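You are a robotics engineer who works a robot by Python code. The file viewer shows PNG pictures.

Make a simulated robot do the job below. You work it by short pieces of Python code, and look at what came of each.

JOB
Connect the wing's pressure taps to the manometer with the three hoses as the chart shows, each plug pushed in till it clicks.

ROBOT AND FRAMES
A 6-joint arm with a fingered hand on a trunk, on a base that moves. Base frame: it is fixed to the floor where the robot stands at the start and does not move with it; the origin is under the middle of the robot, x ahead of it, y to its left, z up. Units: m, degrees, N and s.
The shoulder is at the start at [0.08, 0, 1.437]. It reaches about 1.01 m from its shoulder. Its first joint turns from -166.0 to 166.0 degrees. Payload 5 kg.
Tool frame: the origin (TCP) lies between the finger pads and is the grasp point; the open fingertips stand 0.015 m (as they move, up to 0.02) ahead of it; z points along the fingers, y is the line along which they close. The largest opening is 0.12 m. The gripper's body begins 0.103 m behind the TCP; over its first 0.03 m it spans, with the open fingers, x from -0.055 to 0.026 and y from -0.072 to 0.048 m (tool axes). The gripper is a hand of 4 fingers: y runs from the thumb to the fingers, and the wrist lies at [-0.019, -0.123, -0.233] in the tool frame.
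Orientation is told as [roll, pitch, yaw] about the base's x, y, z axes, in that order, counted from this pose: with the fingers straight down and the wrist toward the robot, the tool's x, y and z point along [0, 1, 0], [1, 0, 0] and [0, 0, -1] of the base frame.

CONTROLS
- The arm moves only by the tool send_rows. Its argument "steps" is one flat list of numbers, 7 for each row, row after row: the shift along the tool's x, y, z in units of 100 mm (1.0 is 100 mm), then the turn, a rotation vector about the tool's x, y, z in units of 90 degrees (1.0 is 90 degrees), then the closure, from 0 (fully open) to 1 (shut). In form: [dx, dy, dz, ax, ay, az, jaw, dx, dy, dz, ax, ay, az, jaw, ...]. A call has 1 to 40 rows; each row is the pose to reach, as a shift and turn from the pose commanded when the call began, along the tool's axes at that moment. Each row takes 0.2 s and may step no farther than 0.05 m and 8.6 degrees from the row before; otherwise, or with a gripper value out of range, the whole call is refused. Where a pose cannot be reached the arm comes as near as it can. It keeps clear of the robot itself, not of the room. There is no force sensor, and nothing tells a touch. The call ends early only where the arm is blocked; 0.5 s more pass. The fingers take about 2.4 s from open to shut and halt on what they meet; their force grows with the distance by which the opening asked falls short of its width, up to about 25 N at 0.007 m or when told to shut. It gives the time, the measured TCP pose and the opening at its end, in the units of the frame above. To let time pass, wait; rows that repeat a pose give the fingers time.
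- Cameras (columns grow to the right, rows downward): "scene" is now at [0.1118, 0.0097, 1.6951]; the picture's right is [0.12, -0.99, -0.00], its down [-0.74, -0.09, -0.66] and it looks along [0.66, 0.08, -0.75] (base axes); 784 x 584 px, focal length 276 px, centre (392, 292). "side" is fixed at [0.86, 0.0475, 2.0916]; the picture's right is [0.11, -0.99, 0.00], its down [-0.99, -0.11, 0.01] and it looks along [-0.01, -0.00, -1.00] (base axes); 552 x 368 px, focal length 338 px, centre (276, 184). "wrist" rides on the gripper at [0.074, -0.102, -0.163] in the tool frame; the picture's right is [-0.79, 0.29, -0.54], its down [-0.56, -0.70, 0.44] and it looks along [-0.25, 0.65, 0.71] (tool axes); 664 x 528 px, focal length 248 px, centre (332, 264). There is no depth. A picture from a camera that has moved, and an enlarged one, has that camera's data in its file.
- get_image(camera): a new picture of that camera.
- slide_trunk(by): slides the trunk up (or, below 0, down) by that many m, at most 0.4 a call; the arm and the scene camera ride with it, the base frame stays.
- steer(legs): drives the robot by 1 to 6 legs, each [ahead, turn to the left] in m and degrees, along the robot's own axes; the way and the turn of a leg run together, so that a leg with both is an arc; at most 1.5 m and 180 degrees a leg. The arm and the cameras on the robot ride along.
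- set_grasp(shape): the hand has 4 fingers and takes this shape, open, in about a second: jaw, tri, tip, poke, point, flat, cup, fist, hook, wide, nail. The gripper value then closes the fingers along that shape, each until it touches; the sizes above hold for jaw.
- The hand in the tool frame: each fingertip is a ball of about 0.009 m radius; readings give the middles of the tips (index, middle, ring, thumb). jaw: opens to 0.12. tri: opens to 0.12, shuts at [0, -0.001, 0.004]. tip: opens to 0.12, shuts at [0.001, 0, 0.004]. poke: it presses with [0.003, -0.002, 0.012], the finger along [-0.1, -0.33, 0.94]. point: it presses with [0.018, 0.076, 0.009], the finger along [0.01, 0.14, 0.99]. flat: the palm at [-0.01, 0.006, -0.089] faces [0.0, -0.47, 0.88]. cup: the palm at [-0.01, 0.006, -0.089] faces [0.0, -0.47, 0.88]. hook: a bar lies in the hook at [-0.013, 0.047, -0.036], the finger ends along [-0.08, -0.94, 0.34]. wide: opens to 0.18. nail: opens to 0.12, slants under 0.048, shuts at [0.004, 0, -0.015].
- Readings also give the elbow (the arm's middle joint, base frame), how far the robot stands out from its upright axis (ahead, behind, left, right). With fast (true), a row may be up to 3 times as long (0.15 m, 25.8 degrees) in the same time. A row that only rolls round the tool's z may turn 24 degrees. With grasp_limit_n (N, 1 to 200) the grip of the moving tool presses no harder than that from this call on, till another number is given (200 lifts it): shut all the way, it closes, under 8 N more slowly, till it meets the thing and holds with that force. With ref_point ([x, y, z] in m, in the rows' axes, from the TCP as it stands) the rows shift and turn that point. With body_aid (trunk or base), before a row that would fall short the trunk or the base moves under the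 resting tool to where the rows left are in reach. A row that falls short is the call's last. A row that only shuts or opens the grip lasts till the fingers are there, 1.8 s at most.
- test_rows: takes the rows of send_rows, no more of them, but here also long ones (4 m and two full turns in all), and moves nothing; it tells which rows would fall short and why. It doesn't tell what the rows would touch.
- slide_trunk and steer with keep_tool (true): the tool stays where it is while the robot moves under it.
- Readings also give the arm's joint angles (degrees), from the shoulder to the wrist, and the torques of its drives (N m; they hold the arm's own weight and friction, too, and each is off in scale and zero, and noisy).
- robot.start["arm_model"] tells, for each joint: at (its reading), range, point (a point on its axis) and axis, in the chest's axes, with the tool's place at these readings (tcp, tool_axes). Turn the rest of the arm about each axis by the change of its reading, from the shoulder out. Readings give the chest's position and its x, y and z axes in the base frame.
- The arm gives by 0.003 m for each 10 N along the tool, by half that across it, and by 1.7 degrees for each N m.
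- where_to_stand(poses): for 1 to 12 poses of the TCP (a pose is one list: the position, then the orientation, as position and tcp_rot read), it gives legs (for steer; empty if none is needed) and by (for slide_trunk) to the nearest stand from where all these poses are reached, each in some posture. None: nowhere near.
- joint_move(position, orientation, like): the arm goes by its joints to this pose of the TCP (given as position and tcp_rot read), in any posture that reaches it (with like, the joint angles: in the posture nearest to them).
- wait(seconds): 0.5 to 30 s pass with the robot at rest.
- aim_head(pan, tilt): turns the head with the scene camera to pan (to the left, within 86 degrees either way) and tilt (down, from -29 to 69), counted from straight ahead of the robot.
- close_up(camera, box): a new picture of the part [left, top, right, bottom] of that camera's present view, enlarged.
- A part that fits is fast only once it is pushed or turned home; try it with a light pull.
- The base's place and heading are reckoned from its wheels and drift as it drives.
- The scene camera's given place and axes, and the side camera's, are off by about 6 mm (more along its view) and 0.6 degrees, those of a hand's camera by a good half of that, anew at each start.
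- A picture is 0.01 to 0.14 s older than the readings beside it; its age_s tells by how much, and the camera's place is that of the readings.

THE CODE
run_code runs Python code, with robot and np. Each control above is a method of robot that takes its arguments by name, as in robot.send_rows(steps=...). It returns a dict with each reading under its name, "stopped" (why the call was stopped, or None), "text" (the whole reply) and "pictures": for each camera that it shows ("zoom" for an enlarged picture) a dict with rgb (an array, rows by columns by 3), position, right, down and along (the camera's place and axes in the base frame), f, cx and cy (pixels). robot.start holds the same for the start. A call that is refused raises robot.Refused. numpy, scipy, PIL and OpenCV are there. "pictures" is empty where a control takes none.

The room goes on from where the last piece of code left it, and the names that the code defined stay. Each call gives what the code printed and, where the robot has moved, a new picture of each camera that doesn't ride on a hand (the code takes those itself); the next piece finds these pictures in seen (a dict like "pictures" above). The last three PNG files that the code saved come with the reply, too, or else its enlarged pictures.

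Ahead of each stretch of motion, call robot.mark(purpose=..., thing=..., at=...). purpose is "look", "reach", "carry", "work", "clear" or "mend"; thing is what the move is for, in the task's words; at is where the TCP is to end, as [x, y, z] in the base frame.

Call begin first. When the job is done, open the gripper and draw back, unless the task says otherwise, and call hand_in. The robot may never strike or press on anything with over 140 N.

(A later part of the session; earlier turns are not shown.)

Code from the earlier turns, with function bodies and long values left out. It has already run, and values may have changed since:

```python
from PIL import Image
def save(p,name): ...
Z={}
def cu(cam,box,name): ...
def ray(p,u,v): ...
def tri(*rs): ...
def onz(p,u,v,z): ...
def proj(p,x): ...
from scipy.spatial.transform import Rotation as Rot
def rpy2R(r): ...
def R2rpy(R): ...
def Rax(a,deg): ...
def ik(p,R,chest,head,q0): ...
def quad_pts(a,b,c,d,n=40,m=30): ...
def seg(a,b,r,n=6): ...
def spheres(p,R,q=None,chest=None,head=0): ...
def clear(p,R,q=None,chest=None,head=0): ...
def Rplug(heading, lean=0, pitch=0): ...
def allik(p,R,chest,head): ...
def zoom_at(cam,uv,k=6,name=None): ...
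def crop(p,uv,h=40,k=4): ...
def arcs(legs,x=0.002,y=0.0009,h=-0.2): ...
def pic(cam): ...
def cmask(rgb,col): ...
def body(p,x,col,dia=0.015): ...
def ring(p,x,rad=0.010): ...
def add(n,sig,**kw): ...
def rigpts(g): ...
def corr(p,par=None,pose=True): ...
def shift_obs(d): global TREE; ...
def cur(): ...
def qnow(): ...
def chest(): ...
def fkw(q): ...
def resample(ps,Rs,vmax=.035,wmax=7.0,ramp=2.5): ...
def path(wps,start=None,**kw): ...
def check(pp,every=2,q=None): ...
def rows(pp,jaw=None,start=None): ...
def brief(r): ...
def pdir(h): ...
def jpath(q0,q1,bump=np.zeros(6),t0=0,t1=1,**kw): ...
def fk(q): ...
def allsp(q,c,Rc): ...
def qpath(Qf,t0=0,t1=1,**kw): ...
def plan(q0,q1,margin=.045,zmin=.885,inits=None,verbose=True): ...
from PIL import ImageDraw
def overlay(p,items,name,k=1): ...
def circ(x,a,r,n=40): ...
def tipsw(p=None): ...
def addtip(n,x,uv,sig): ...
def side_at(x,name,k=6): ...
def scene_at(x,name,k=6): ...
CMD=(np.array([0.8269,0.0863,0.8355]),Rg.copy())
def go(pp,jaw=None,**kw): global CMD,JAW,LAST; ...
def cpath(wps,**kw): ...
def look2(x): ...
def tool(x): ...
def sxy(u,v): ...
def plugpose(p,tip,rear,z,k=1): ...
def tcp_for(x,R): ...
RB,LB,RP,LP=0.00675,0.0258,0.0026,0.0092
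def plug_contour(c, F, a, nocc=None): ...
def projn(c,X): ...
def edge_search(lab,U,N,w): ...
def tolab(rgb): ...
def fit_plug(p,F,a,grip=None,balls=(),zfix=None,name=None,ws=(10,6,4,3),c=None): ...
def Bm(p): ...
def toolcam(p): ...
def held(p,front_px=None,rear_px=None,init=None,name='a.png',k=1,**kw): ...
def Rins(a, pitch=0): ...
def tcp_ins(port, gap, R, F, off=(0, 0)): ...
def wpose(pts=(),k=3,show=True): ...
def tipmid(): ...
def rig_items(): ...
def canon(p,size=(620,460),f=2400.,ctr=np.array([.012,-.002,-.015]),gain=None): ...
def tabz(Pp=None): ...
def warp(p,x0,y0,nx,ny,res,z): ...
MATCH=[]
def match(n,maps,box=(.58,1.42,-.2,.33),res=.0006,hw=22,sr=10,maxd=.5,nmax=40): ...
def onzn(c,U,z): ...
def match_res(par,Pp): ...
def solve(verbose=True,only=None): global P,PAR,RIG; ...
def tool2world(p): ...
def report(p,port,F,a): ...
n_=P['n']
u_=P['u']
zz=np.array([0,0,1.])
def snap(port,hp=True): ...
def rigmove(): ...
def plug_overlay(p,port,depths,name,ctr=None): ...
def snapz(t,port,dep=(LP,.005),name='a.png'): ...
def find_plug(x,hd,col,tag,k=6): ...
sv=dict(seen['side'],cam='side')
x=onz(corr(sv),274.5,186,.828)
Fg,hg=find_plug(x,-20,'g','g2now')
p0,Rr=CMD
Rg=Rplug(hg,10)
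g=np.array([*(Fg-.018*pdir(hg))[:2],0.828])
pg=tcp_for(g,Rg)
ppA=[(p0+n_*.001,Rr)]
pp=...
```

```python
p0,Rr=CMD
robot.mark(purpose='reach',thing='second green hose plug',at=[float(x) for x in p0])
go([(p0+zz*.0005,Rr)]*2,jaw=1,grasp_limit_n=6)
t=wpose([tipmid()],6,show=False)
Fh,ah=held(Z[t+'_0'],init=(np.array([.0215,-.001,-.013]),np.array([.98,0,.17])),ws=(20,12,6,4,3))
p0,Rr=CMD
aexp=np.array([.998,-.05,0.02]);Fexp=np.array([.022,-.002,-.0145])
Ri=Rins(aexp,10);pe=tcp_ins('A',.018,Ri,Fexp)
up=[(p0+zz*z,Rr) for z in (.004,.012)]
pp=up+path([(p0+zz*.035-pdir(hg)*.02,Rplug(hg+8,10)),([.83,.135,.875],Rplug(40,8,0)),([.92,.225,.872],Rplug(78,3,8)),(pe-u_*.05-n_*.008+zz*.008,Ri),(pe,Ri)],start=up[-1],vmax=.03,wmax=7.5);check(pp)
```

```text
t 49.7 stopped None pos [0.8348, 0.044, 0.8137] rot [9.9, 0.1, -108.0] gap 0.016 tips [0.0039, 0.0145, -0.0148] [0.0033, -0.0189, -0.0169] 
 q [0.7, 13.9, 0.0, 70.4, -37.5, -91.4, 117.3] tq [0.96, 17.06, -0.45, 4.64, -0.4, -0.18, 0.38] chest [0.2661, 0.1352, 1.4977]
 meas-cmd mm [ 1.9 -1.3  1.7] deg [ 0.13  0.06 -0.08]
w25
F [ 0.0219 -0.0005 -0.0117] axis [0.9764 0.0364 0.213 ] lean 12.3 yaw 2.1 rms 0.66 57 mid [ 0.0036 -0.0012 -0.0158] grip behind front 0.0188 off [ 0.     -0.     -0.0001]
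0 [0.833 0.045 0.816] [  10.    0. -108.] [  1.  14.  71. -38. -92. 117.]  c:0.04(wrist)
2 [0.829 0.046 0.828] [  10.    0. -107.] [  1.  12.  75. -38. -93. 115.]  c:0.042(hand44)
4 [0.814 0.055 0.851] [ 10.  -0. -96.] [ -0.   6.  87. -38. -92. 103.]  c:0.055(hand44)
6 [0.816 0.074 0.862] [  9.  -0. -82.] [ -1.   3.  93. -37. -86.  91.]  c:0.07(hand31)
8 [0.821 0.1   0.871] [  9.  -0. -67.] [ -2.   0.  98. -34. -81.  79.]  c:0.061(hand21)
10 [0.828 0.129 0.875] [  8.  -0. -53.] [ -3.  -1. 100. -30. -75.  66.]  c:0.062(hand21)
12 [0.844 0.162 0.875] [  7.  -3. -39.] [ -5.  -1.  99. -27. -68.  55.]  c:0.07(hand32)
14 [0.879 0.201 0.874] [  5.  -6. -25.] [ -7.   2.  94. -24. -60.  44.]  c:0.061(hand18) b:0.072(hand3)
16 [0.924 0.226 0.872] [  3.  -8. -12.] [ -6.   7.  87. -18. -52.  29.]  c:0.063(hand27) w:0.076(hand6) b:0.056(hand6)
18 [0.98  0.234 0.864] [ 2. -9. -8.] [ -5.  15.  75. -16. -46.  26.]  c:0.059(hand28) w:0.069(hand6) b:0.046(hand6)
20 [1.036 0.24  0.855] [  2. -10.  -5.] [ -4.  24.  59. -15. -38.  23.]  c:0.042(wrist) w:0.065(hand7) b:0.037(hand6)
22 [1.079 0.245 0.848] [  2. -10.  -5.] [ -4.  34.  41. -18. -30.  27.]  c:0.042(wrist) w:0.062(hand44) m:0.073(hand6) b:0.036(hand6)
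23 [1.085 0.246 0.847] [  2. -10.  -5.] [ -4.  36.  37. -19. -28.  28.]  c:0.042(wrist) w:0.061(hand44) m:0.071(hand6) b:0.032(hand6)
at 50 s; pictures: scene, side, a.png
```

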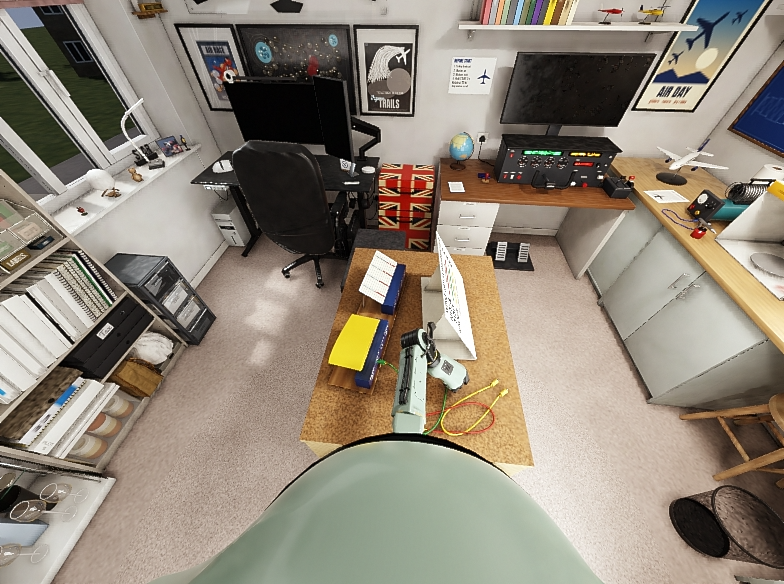

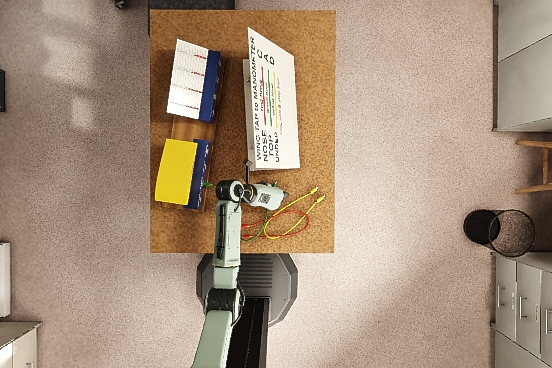

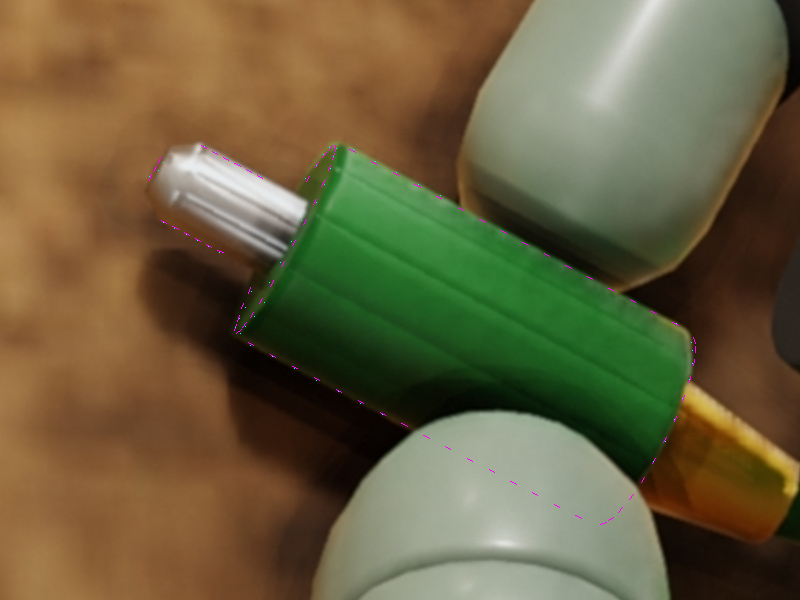

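```python
robot.mark(purpose='carry',thing='second green hose plug to A',at=[float(x) for x in pe])
go(pp,jaw=1)
t=snap('A');save(Z[t],'b.png');save(Z[t+'_0'],'c.png')
Fh,ah=held(Z[t+'_0'],init=(Fexp,aexp),ws=(25,15,8,4,3));report(Z[t],'A',Fh,ah)
```

```text
t 55.1 stopped None pos [1.0852, 0.2466, 0.8468] rot [2.0, -9.9, -5.3] gap 0.0069 tips [0.0048, 0.0107, -0.0137] [0.0046, -0.0169, -0.0152] 
 q [-3.7, 35.4, 0.0, 38.2, -18.6, -28.7, 27.5] tq [1.73, 28.03, -0.69, 7.94, -0.31, 2.1, 0.58] chest [0.2668, 0.1365, 1.4974]
 meas-cmd mm [0.3 0.8 0. ] deg [ 0.35  0.03 -0.23]
w26
w26 33 ncc 0.89 mean [ 0.15 -0.41] sd [0.97 1.4 ]
w26_1 16 ncc 0.94 mean [ 0.42 -0.81] sd [0.23 0.05]
F [ 0.0225 -0.0003 -0.0114] axis [0.9956 0.0563 0.0752] lean 4.3 yaw 3.2 rms 0.69 49 mid [ 0.0047 -0.0021 -0.0145] grip behind front 0.0181 off [ 0.0002 -0.0008 -0.0016]
A pin tip: along row 3.2 up -2.3 gap 17.9 mm; axis yaw -6.7 pitch -1.9  tool-cmd [-0.2 -0.2  0.6]
at 55 s; pictures: scene, side, b.png, c.png, a.png
```

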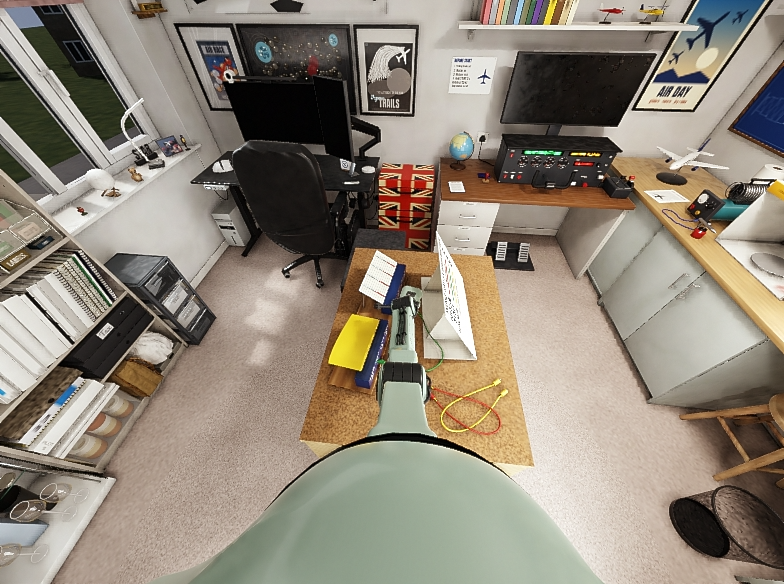

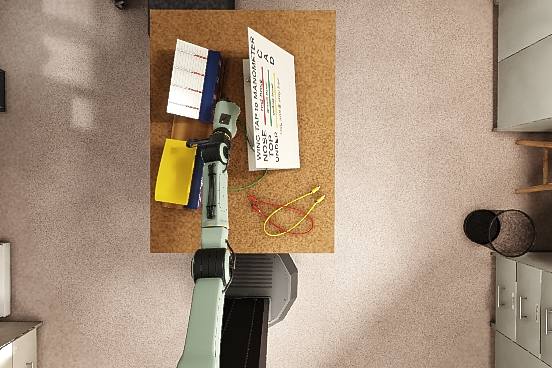

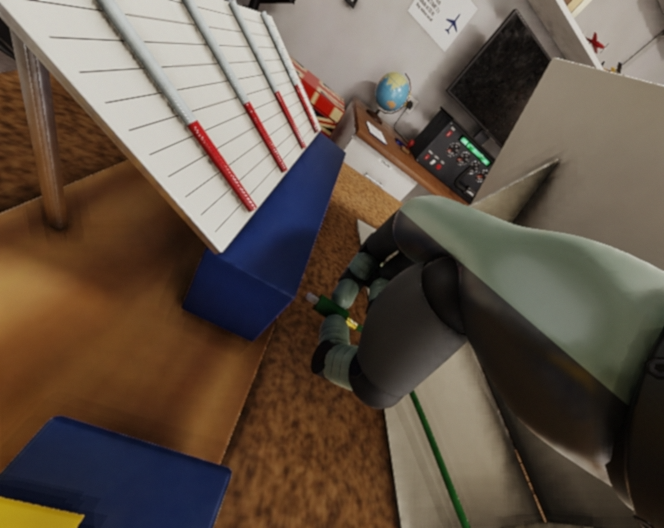

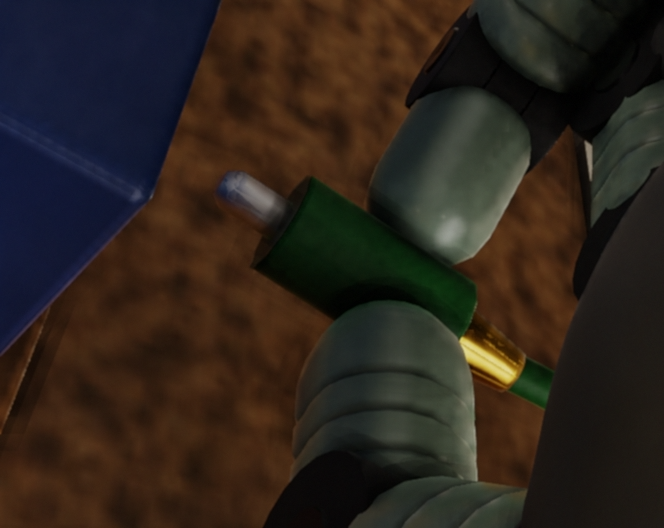

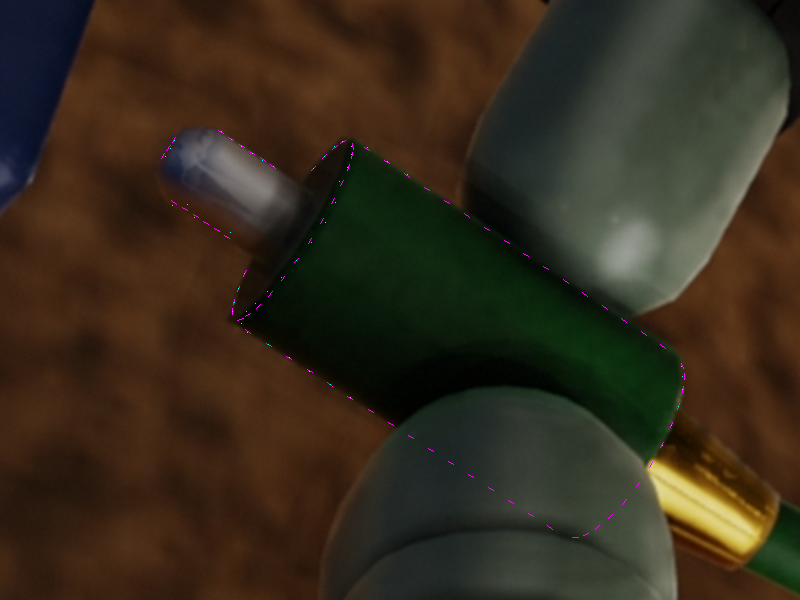

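```python
t2=wpose([P['MNRb']*.5+P['MNLt']*.5,P['WFRt']*.5+P['WFLt']*.5],[4,2.5],show=False)
for s_ in ['_0','_1']:
    for k in ['position','right','down','along','pose']: Z[t2+s_][k]=Z[t][k]
overlay(Z[t2+'_0'],rig_items(),'a.png',2);overlay(Z[t2+'_1'],rig_items(),'b.png',2);overlay(Z[t+'_1'],rig_items(),'c.png',2)
m=[x for x in MATCH if x[0]==t];
for n,mm,A,B,s in m: print(mm,((onzn(corr(Z[n]),A,tabz())-onzn(corr(Z[mm]),B,tabz()))[:,:2]*1e3).round(1).T)
```

```text
w27
t0_p2 [[-0.  -0.1  0.1  0.  -0.   0.1 -0.  -0.2  0.2 -0.5]
 [ 0.1  0.1  0.1  0.   0.1  0.2 -0.1  0.1  0.   0. ]]
m1 [[-0.1 -0.1 -0.2 -0.2 -0.2 -0.1 -0.1 -0.1 -0.1 -0.2  0.4  1.3 -0.3 -0.1 -0.1 -0.1 -0.1  5.1  1.4  0.  -0.1]
 [-0.8  0.1  0.1  0.2  0.2  0.1  0.1  0.1  0.2  0.1 -3.5 -4.   0.1  0.1  0.1  0.1 -0.1 -3.7 -4.7  0.   0.1]]
m2 [[0.  0.1]
 [0.1 0.2]]
at 55 s; pictures: a.png, b.png, c.png
```

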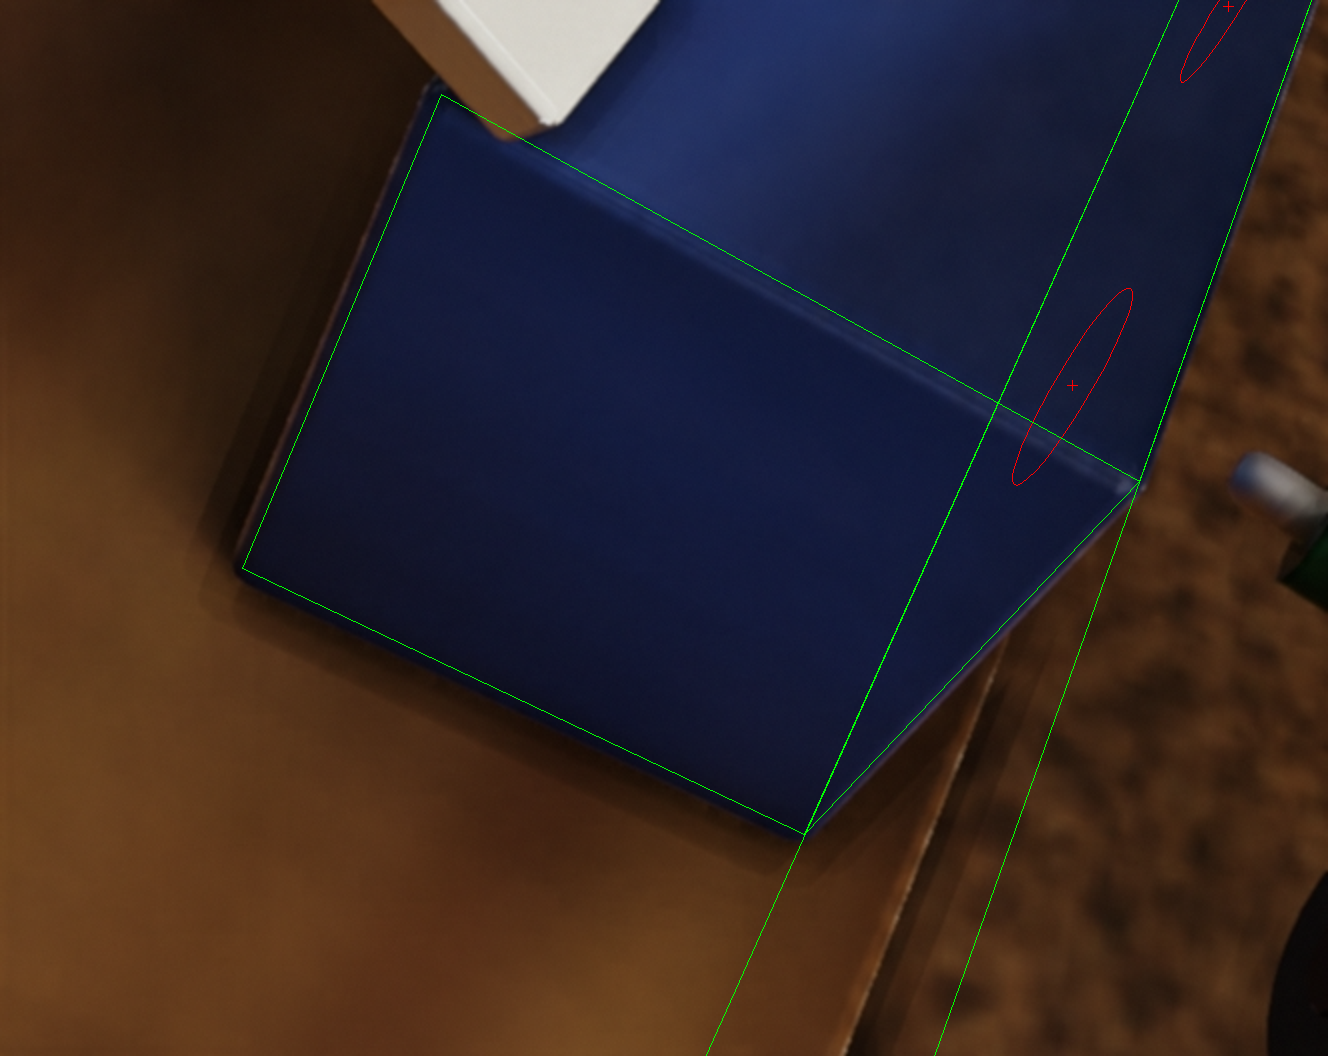

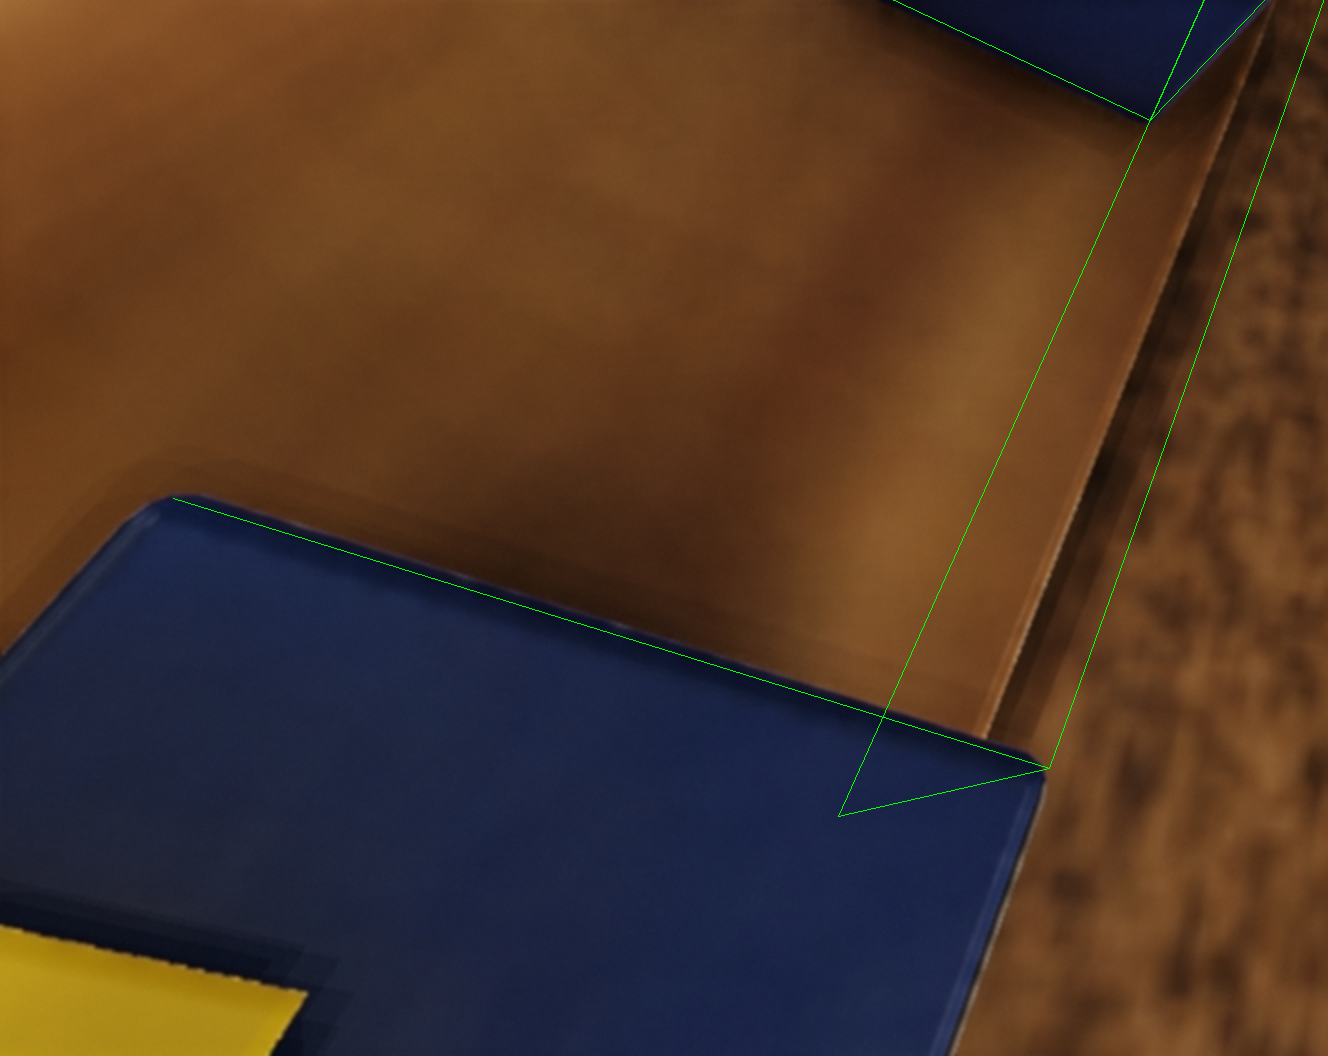

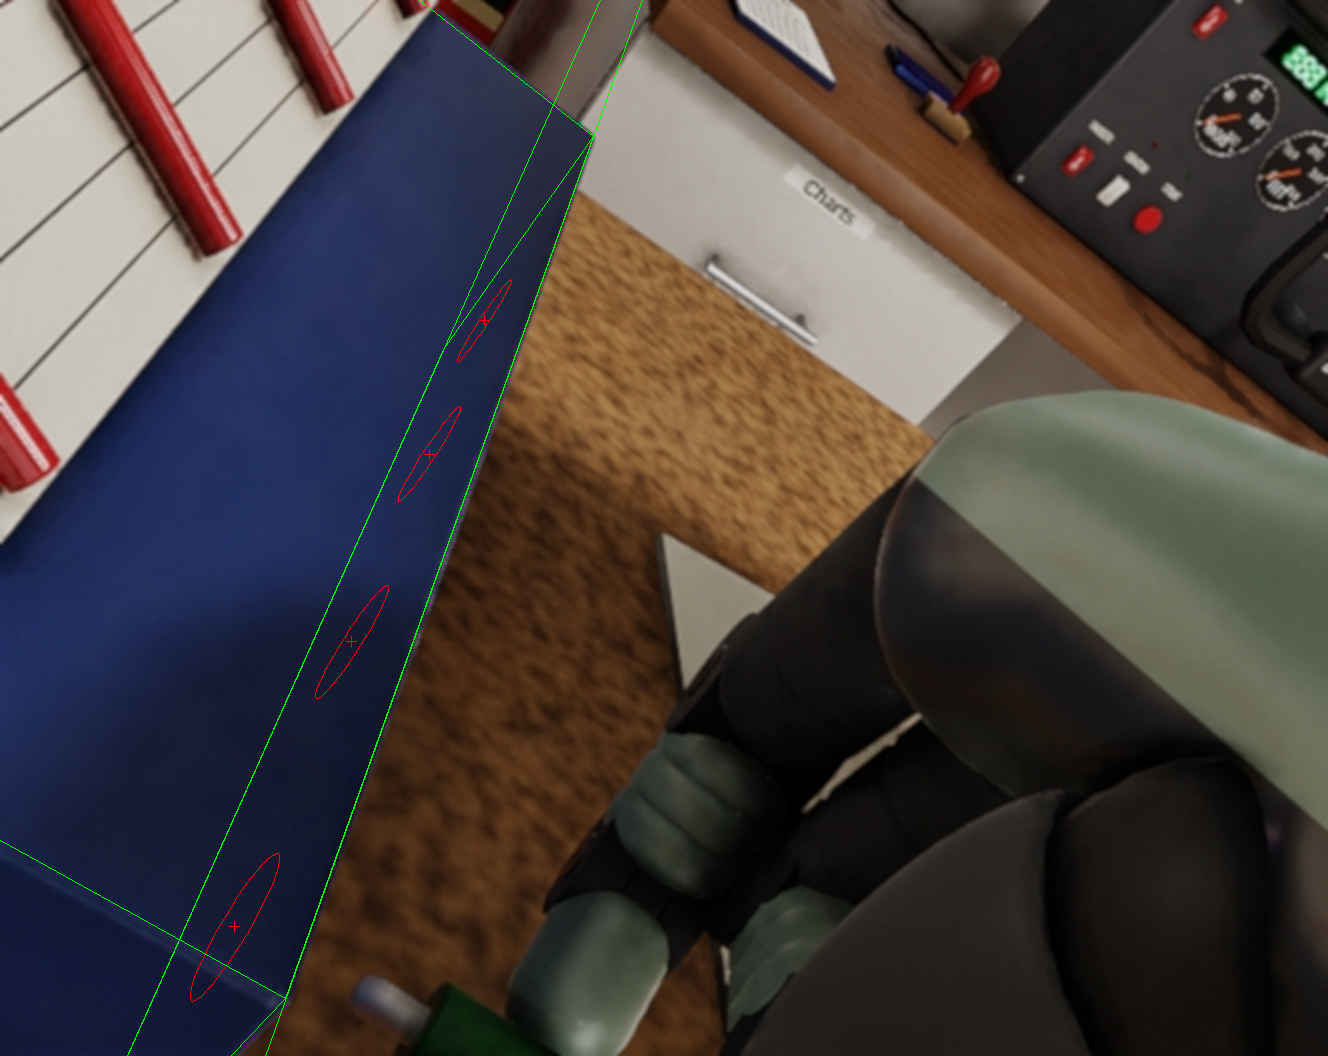

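```python
def aim(t,port,F,a,pitch,off=(0,0)):
    # commanded pose that puts the pin tip on the tap's face
    pos,R=tool2world(Z[t]);pc,Rc=Z[t]['cmd'];Rd=Rins(a,pitch)
    return tcp_ins(port,0,Rd,F,off)-(pos-pc),(R@Rc.T).T@Rd
def feed(t,port,F,a,pitch,depth=.004,off=(0,.0003)):
    pf,Rf=aim(t,port,F,a,pitch,off);p0,Rr=CMD;g0=(pf-p0)@n_
    Rh=Rr@Rot.from_rotvec(.55*Rot.from_matrix(Rr.T@Rf).as_rotvec()).as_matrix()
    p1=pf-n_*min(g0-.003,.011)
    return [((p0*.45+p1*.55),Rh),(p1,Rf),(pf-n_*.004,Rf),(pf+n_*.001,Rf),(pf+n_*depth,Rf)]
pp=feed(t,'A',Fh,ah,10,depth=.0045);check(pp,1)
robot.mark(purpose='work',thing='green hose plug into A',at=[float(x) for x in pp[-1][0]+n_*.006])
go(pp,jaw=1)
tp=t;t=snap('A');report(Z[t],'A',Fh,ah)
Image.fromarray(np.hstack([canon(Z[tp+'_0']),canon(Z[t+'_0'])])).save('a.png');snapz(t,'A',(.002,.005),name='b.png')
```

```text
0 [1.085 0.25  0.848] [  3. -10.  -1.] [ -3.  35.  38. -10. -27.  17.]  c:0.032(wrist) w:0.063(hand44) m:0.071(hand19) b:0.031(hand18)
1 [1.086 0.253 0.848] [  4. -10.   1.] [ -2.  35.  38.  -3. -26.   9.]  c:0.025(wrist) w:0.065(hand44) m:0.066(hand19) b:0.026(hand18)
2 [1.086 0.26  0.848] [  4. -10.   1.] [ -2.  36.  37.  -4. -26.  10.]  c:0.031(wrist) w:0.064(hand44) m:0.059(hand19) b:0.019(hand18)
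3 [1.086 0.265 0.848] [  4. -10.   1.] [ -3.  36.  37.  -5. -26.  11.]  c:0.036(wrist) w:0.064(hand44) m:0.055(hand19) b:0.014(hand18)
4 [1.086 0.269 0.848] [  4. -10.   1.] [ -3.  36.  36.  -6. -25.  12.]  c:0.039(wrist) w:0.064(hand44) m:0.051(hand19) b:0.011(hand18)
t 56.6 stopped None pos [1.0864, 0.2687, 0.849] rot [3.8, -10.2, 1.2] gap 0.007 tips [0.0048, 0.0107, -0.0137] [0.0036, -0.0159, -0.0161] 
 q [-3.4, 36.3, 0.0, 36.3, -5.8, -25.5, 12.5] tq [-0.13, 29.86, -0.75, 7.57, 0.2, 2.67, 0.64] chest [0.2667, 0.1362, 1.4974]
 meas-cmd mm [ 0.2 -0.1  0.7] deg [ 0.27  0.03 -0.17]
w28
w28 14 ncc 0.94 mean [1.17 0.49] sd [1.41 1.46]
w28_1 no matches
A pin tip: along row 0.3 up 1.3 gap -5.0 mm; axis yaw 0.0 pitch 0.0  tool-cmd [0.1 0.3 1.6]
at 57 s; pictures: scene, side, a.png, b.png
```

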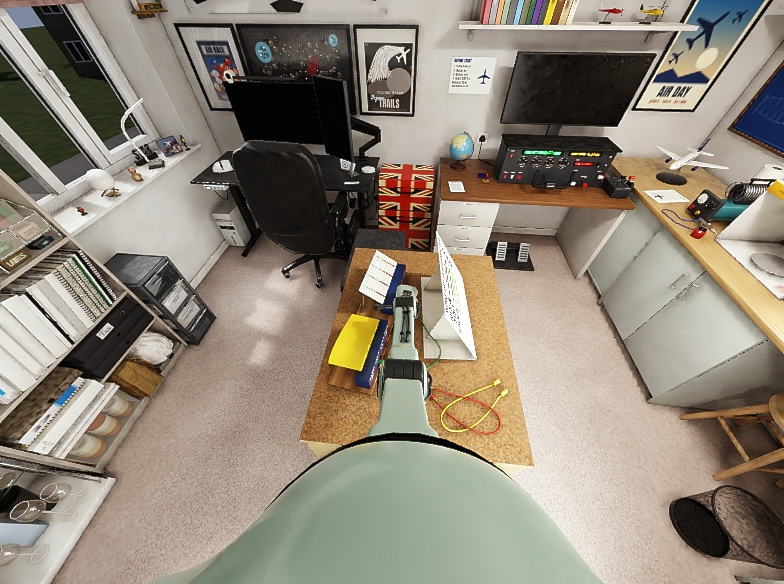

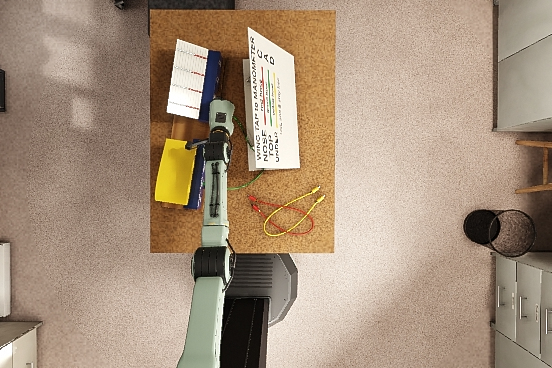

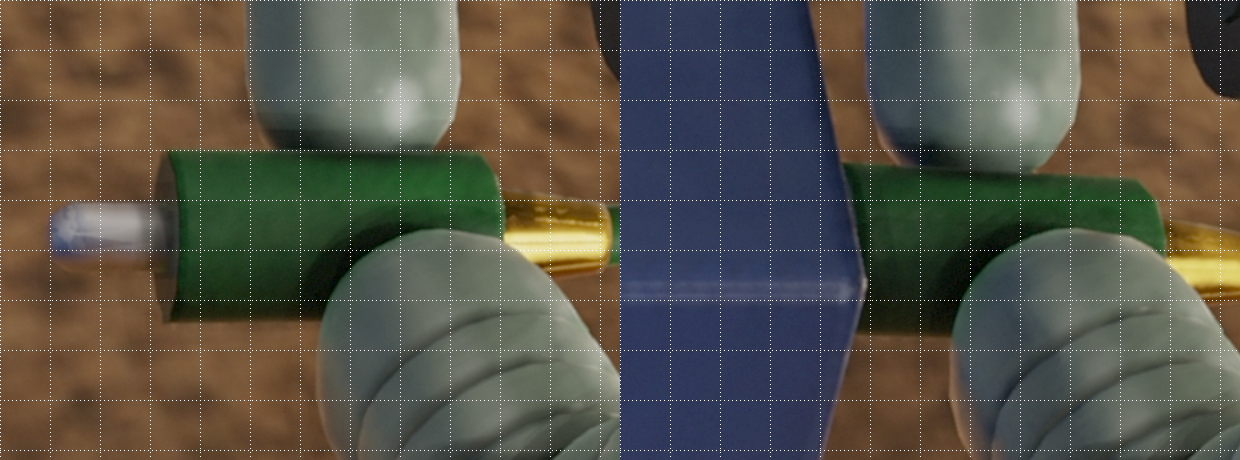

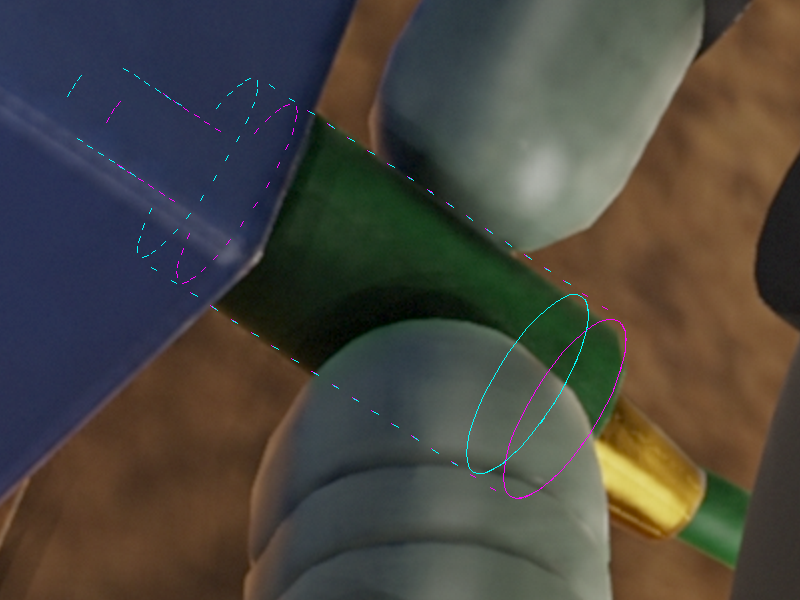

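```python
p0,Rr=CMD
go([(p0-zz*.0008,Rr)]+[(p0-zz*.001+n_*d,Rr) for d in [.004,.009,.014,.0175]],jaw=1,grasp_limit_n=25)
tp=t;t=snap('A');report(Z[t],'A',Fh,ah);rigmove()
Image.fromarray(np.hstack([canon(Z[tp+'_0']),canon(Z[t+'_0'])])).save('a.png');snapz(t,'A',name='b.png')
```

```text
t 58.1 stopped None pos [1.087, 0.2784, 0.8492] rot [4.1, -10.3, 0.9] gap 0.0044 tips [0.0048, 0.0107, -0.0137] [-0.0009, -0.0143, -0.017] 
 q [-4.5, 37.4, 0.0, 34.3, -8.0, -24.6, 15.7] tq [-17.9, 30.35, -0.94, 6.76, 2.73, 3.59, 1.15] chest [0.2679, 0.1323, 1.4973]
 meas-cmd mm [ 0.1 -7.9  1.9] deg [ 0.57 -0.07 -0.42]
w29
w29 15 ncc 0.91 mean [0.61 0.46] sd [0.75 2.18]
w29_1 no matches
A pin tip: along row 0.6 up 2.8 gap -14.9 mm; axis yaw -0.1 pitch 0.3  tool-cmd [ 0.1 -7.3  4. ]
rig shift px (0.72 mm each) ((-0.02601097556849652, -0.05050793119696095), 0.7037149139686867)
at 58 s; pictures: scene, side, a.png, b.png
```

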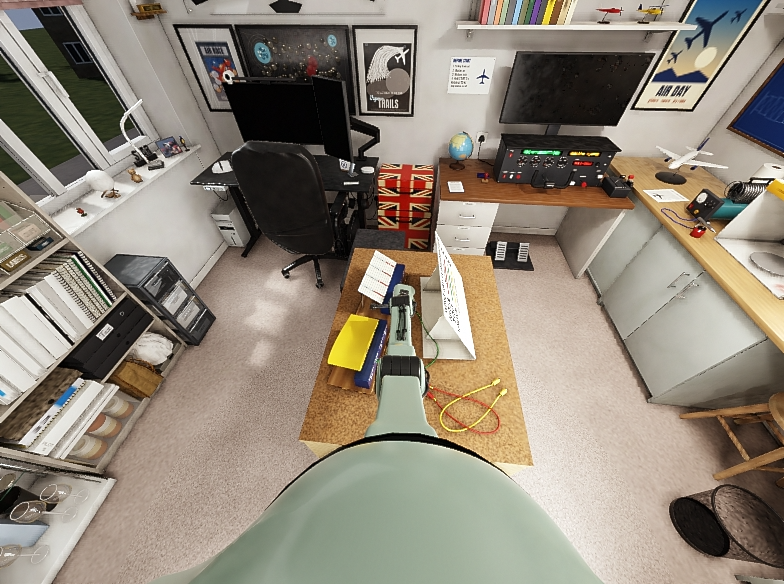

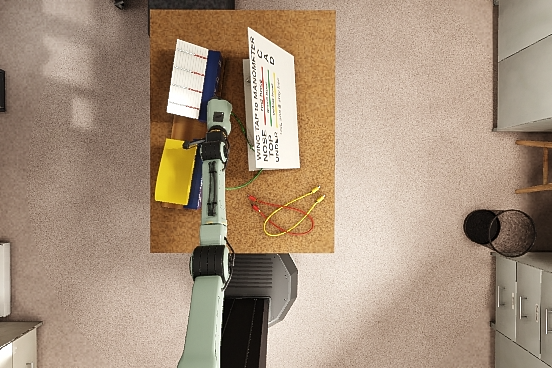

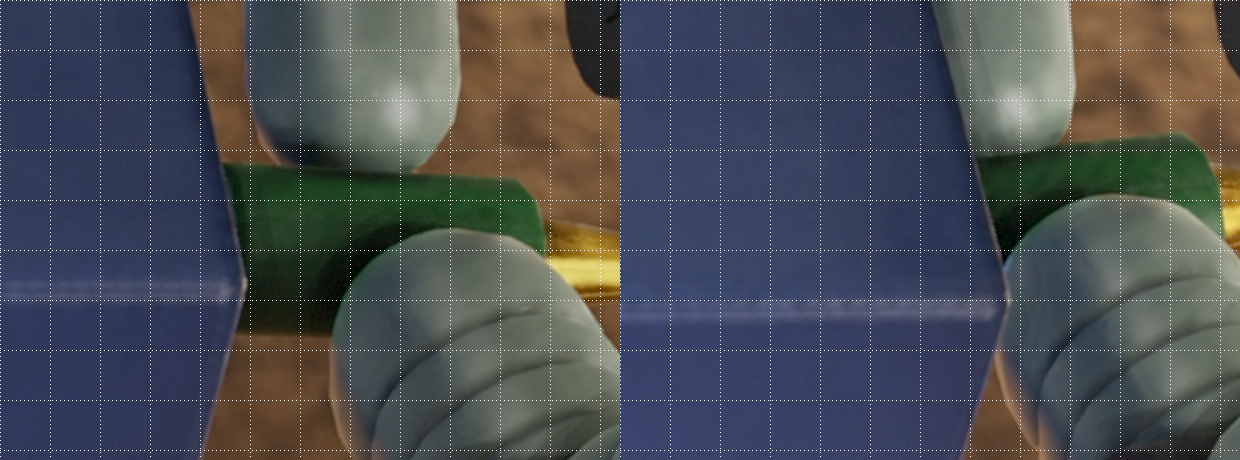

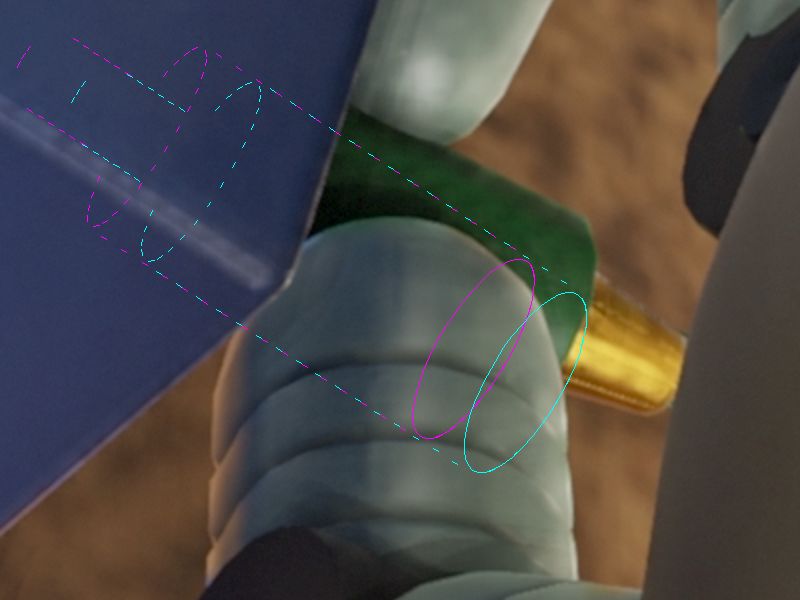

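```python
def rot_about(pose,pt,axis,deg):
    Q=Rax(axis,deg);return (pt+Q@(pose[0]-pt),Q@pose[1])
piv=P['A']+n_*.0075   # the hole's mouth, in commanded terms (the arm lags by about 7.5 mm under this load)
pp=[rot_about((CMD[0]-zz*.0005*k,CMD[1]),piv,zz,-4.*k) for k in (1,2)];check(pp,1)
robot.mark(purpose='work',thing='green hose plug into A',at=[float(x) for x in pp[-1][0]])
go(pp,jaw=1)
tp=t;t=snap('A');report(Z[t],'A',Fh,ah);rigmove()
Image.fromarray(np.hstack([canon(Z[tp+'_0']),canon(Z[t+'_0'])])).save('a.png');snapz(t,'A',name='b.png');overlay(Z[t],rig_items(),'c.png',2)
```

```text
0 [1.086 0.286 0.847] [  4. -10.  -3.] [ -7.  37.  35. -18. -26.  28.]  c:0.067(wrist) w:0.056(hand7) m:0.037(hand19) b:-0.003(hand18)
1 [1.085 0.286 0.846] [  4. -10.  -7.] [ -8.  37.  34. -25. -28.  38.]  c:0.079(wrist) w:0.053(hand7) m:0.034(hand6) b:0.0(hand18)
t 59.0 stopped None pos [1.0852, 0.2823, 0.8488] rot [4.0, -10.3, -6.5] gap 0.0045 tips [0.0061, 0.0108, -0.0139] [-0.0009, -0.0143, -0.017] 
 q [-6.9, 37.0, 0.0, 35.0, -23.5, -27.4, 36.2] tq [-7.52, 27.36, -0.66, 5.75, 1.2, 2.9, 0.83] chest [0.267, 0.1337, 1.4978]
 meas-cmd mm [ 0.6 -3.7  2.5] deg [ 0.46 -0.13  0.17]
w30
w30 13 ncc 0.91 mean [0.86 0.15] sd [0.63 1.53]
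w30_1 no matches
A pin tip: along row 3.1 up 0.7 gap -17.8 mm; axis yaw -7.6 pitch 0.2  tool-cmd [ 0.9 -4.3  2.9]
rig shift px (0.72 mm each) ((-0.04428657439142114, -0.04615328745222769), 0.6472905437151592)
at 59 s; pictures: scene, side, a.png, b.png, c.png
```

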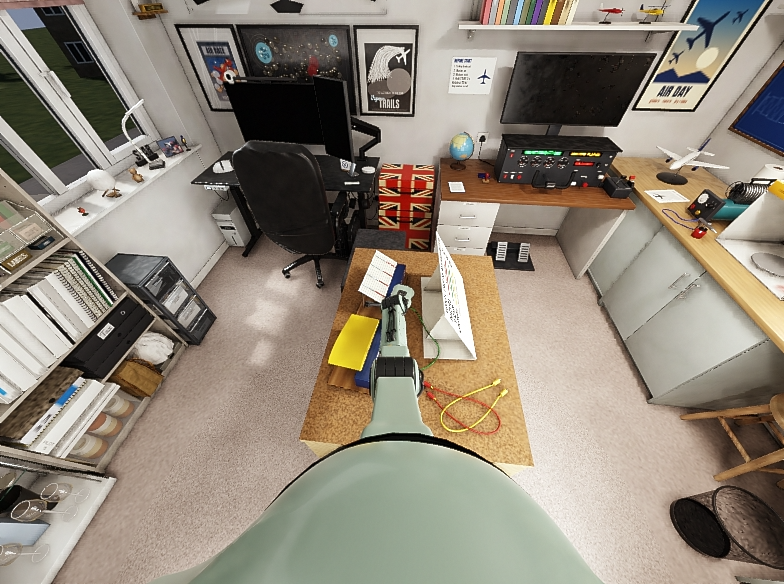

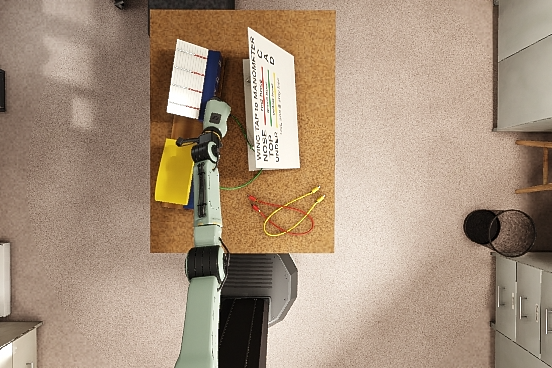

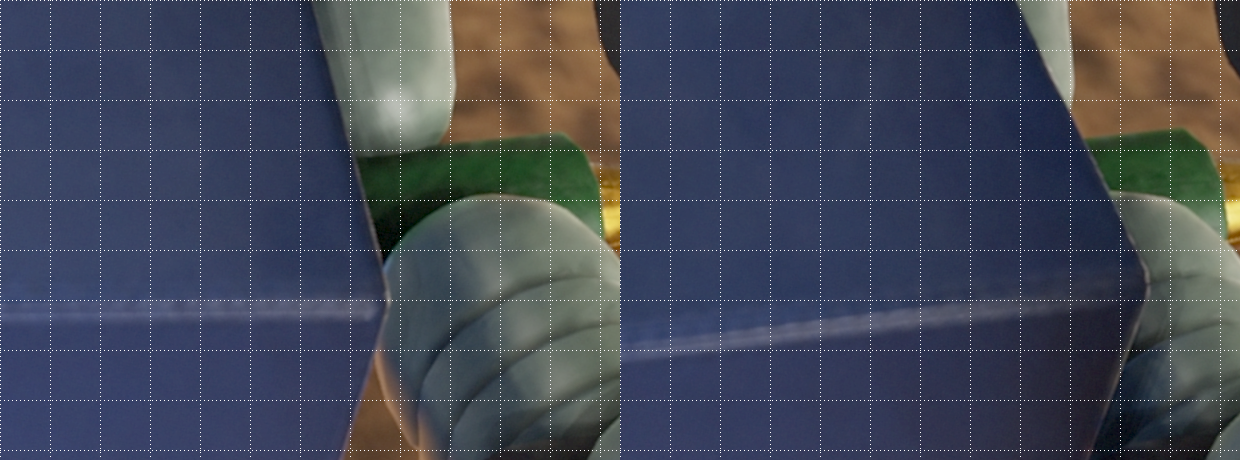

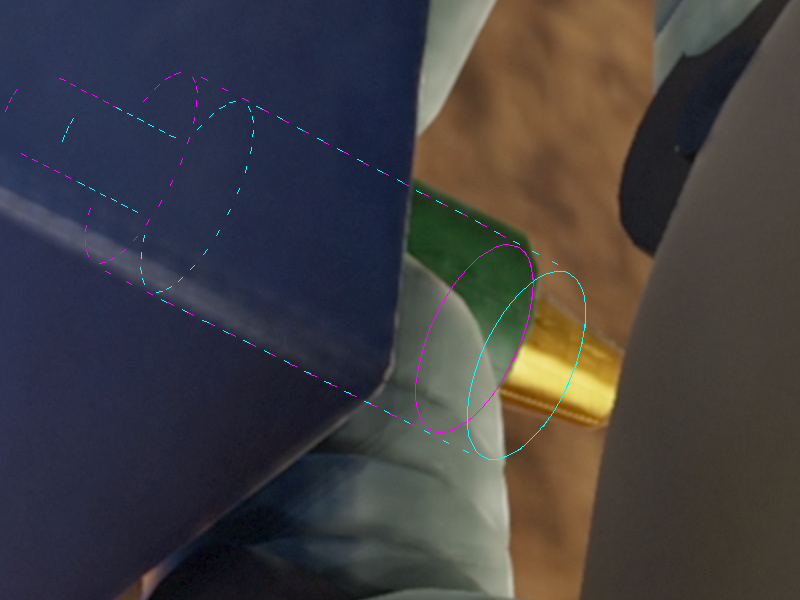

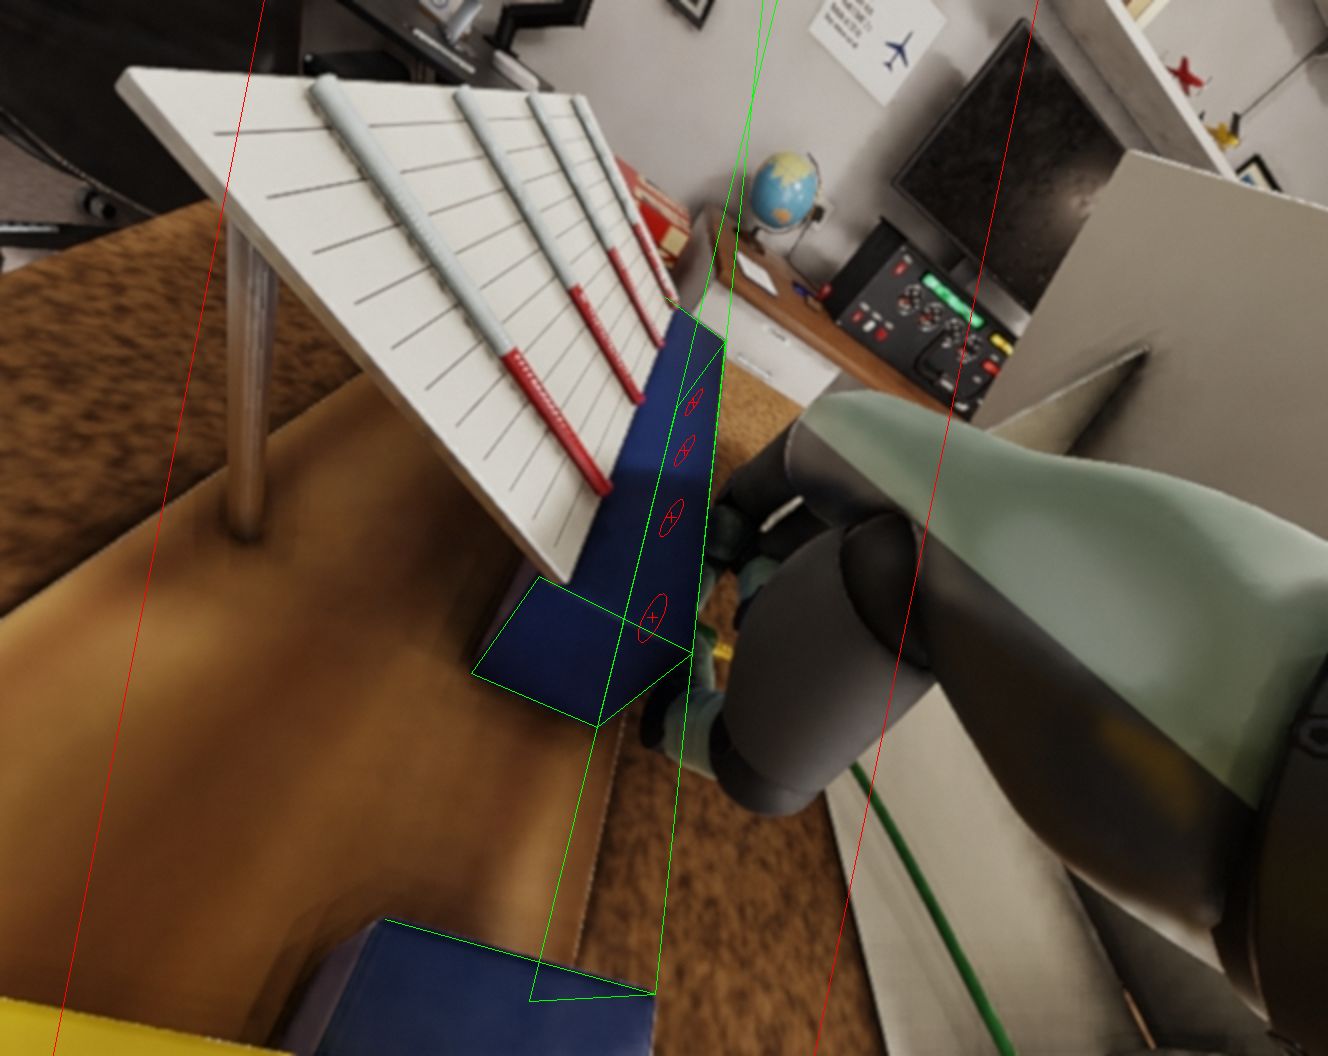

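```python
p0,Rr=CMD
robot.mark(purpose='work',thing='green hose plug in A, light pull',at=[float(x) for x in p0-n_*.008])
go([(p0-n_*d+zz*.0005,Rr) for d in [.004,.0085]],jaw=1,grasp_limit_n=12)
tp=t;t=snap('A');report(Z[t],'A',Fh,ah)
snapz(t,'A',name='a.png')
save(zoom_at('side',(280,205),4),'b.png');save(scene_at(np.array([.76,0,.83]),'s31',5),'c.png')
```

```text
t 59.9 stopped None pos [1.085, 0.2807, 0.8494] rot [3.8, -10.3, -6.3] gap 0.0047 tips [0.0058, 0.0104, -0.0136] [0.0015, -0.0151, -0.0169] 
 q [-6.5, 36.3, 0.0, 36.3, -22.5, -27.8, 34.7] tq [3.84, 25.63, -0.79, 5.29, -0.63, 0.77, 0.47] chest [0.2672, 0.1355, 1.4986]
 meas-cmd mm [0.7 3.2 2.6] deg [ 0.26 -0.11  0.33]
w31
w31 13 ncc 0.91 mean [0.01 0.67] sd [1.86 2.11]
w31_1 no matches
A pin tip: along row 1.9 up 1.0 gap -16.4 mm; axis yaw -7.3 pitch 0.0  tool-cmd [0.2 2.8 2.9]
at 60 s; pictures: scene, side, a.png, b.png, c.png
```

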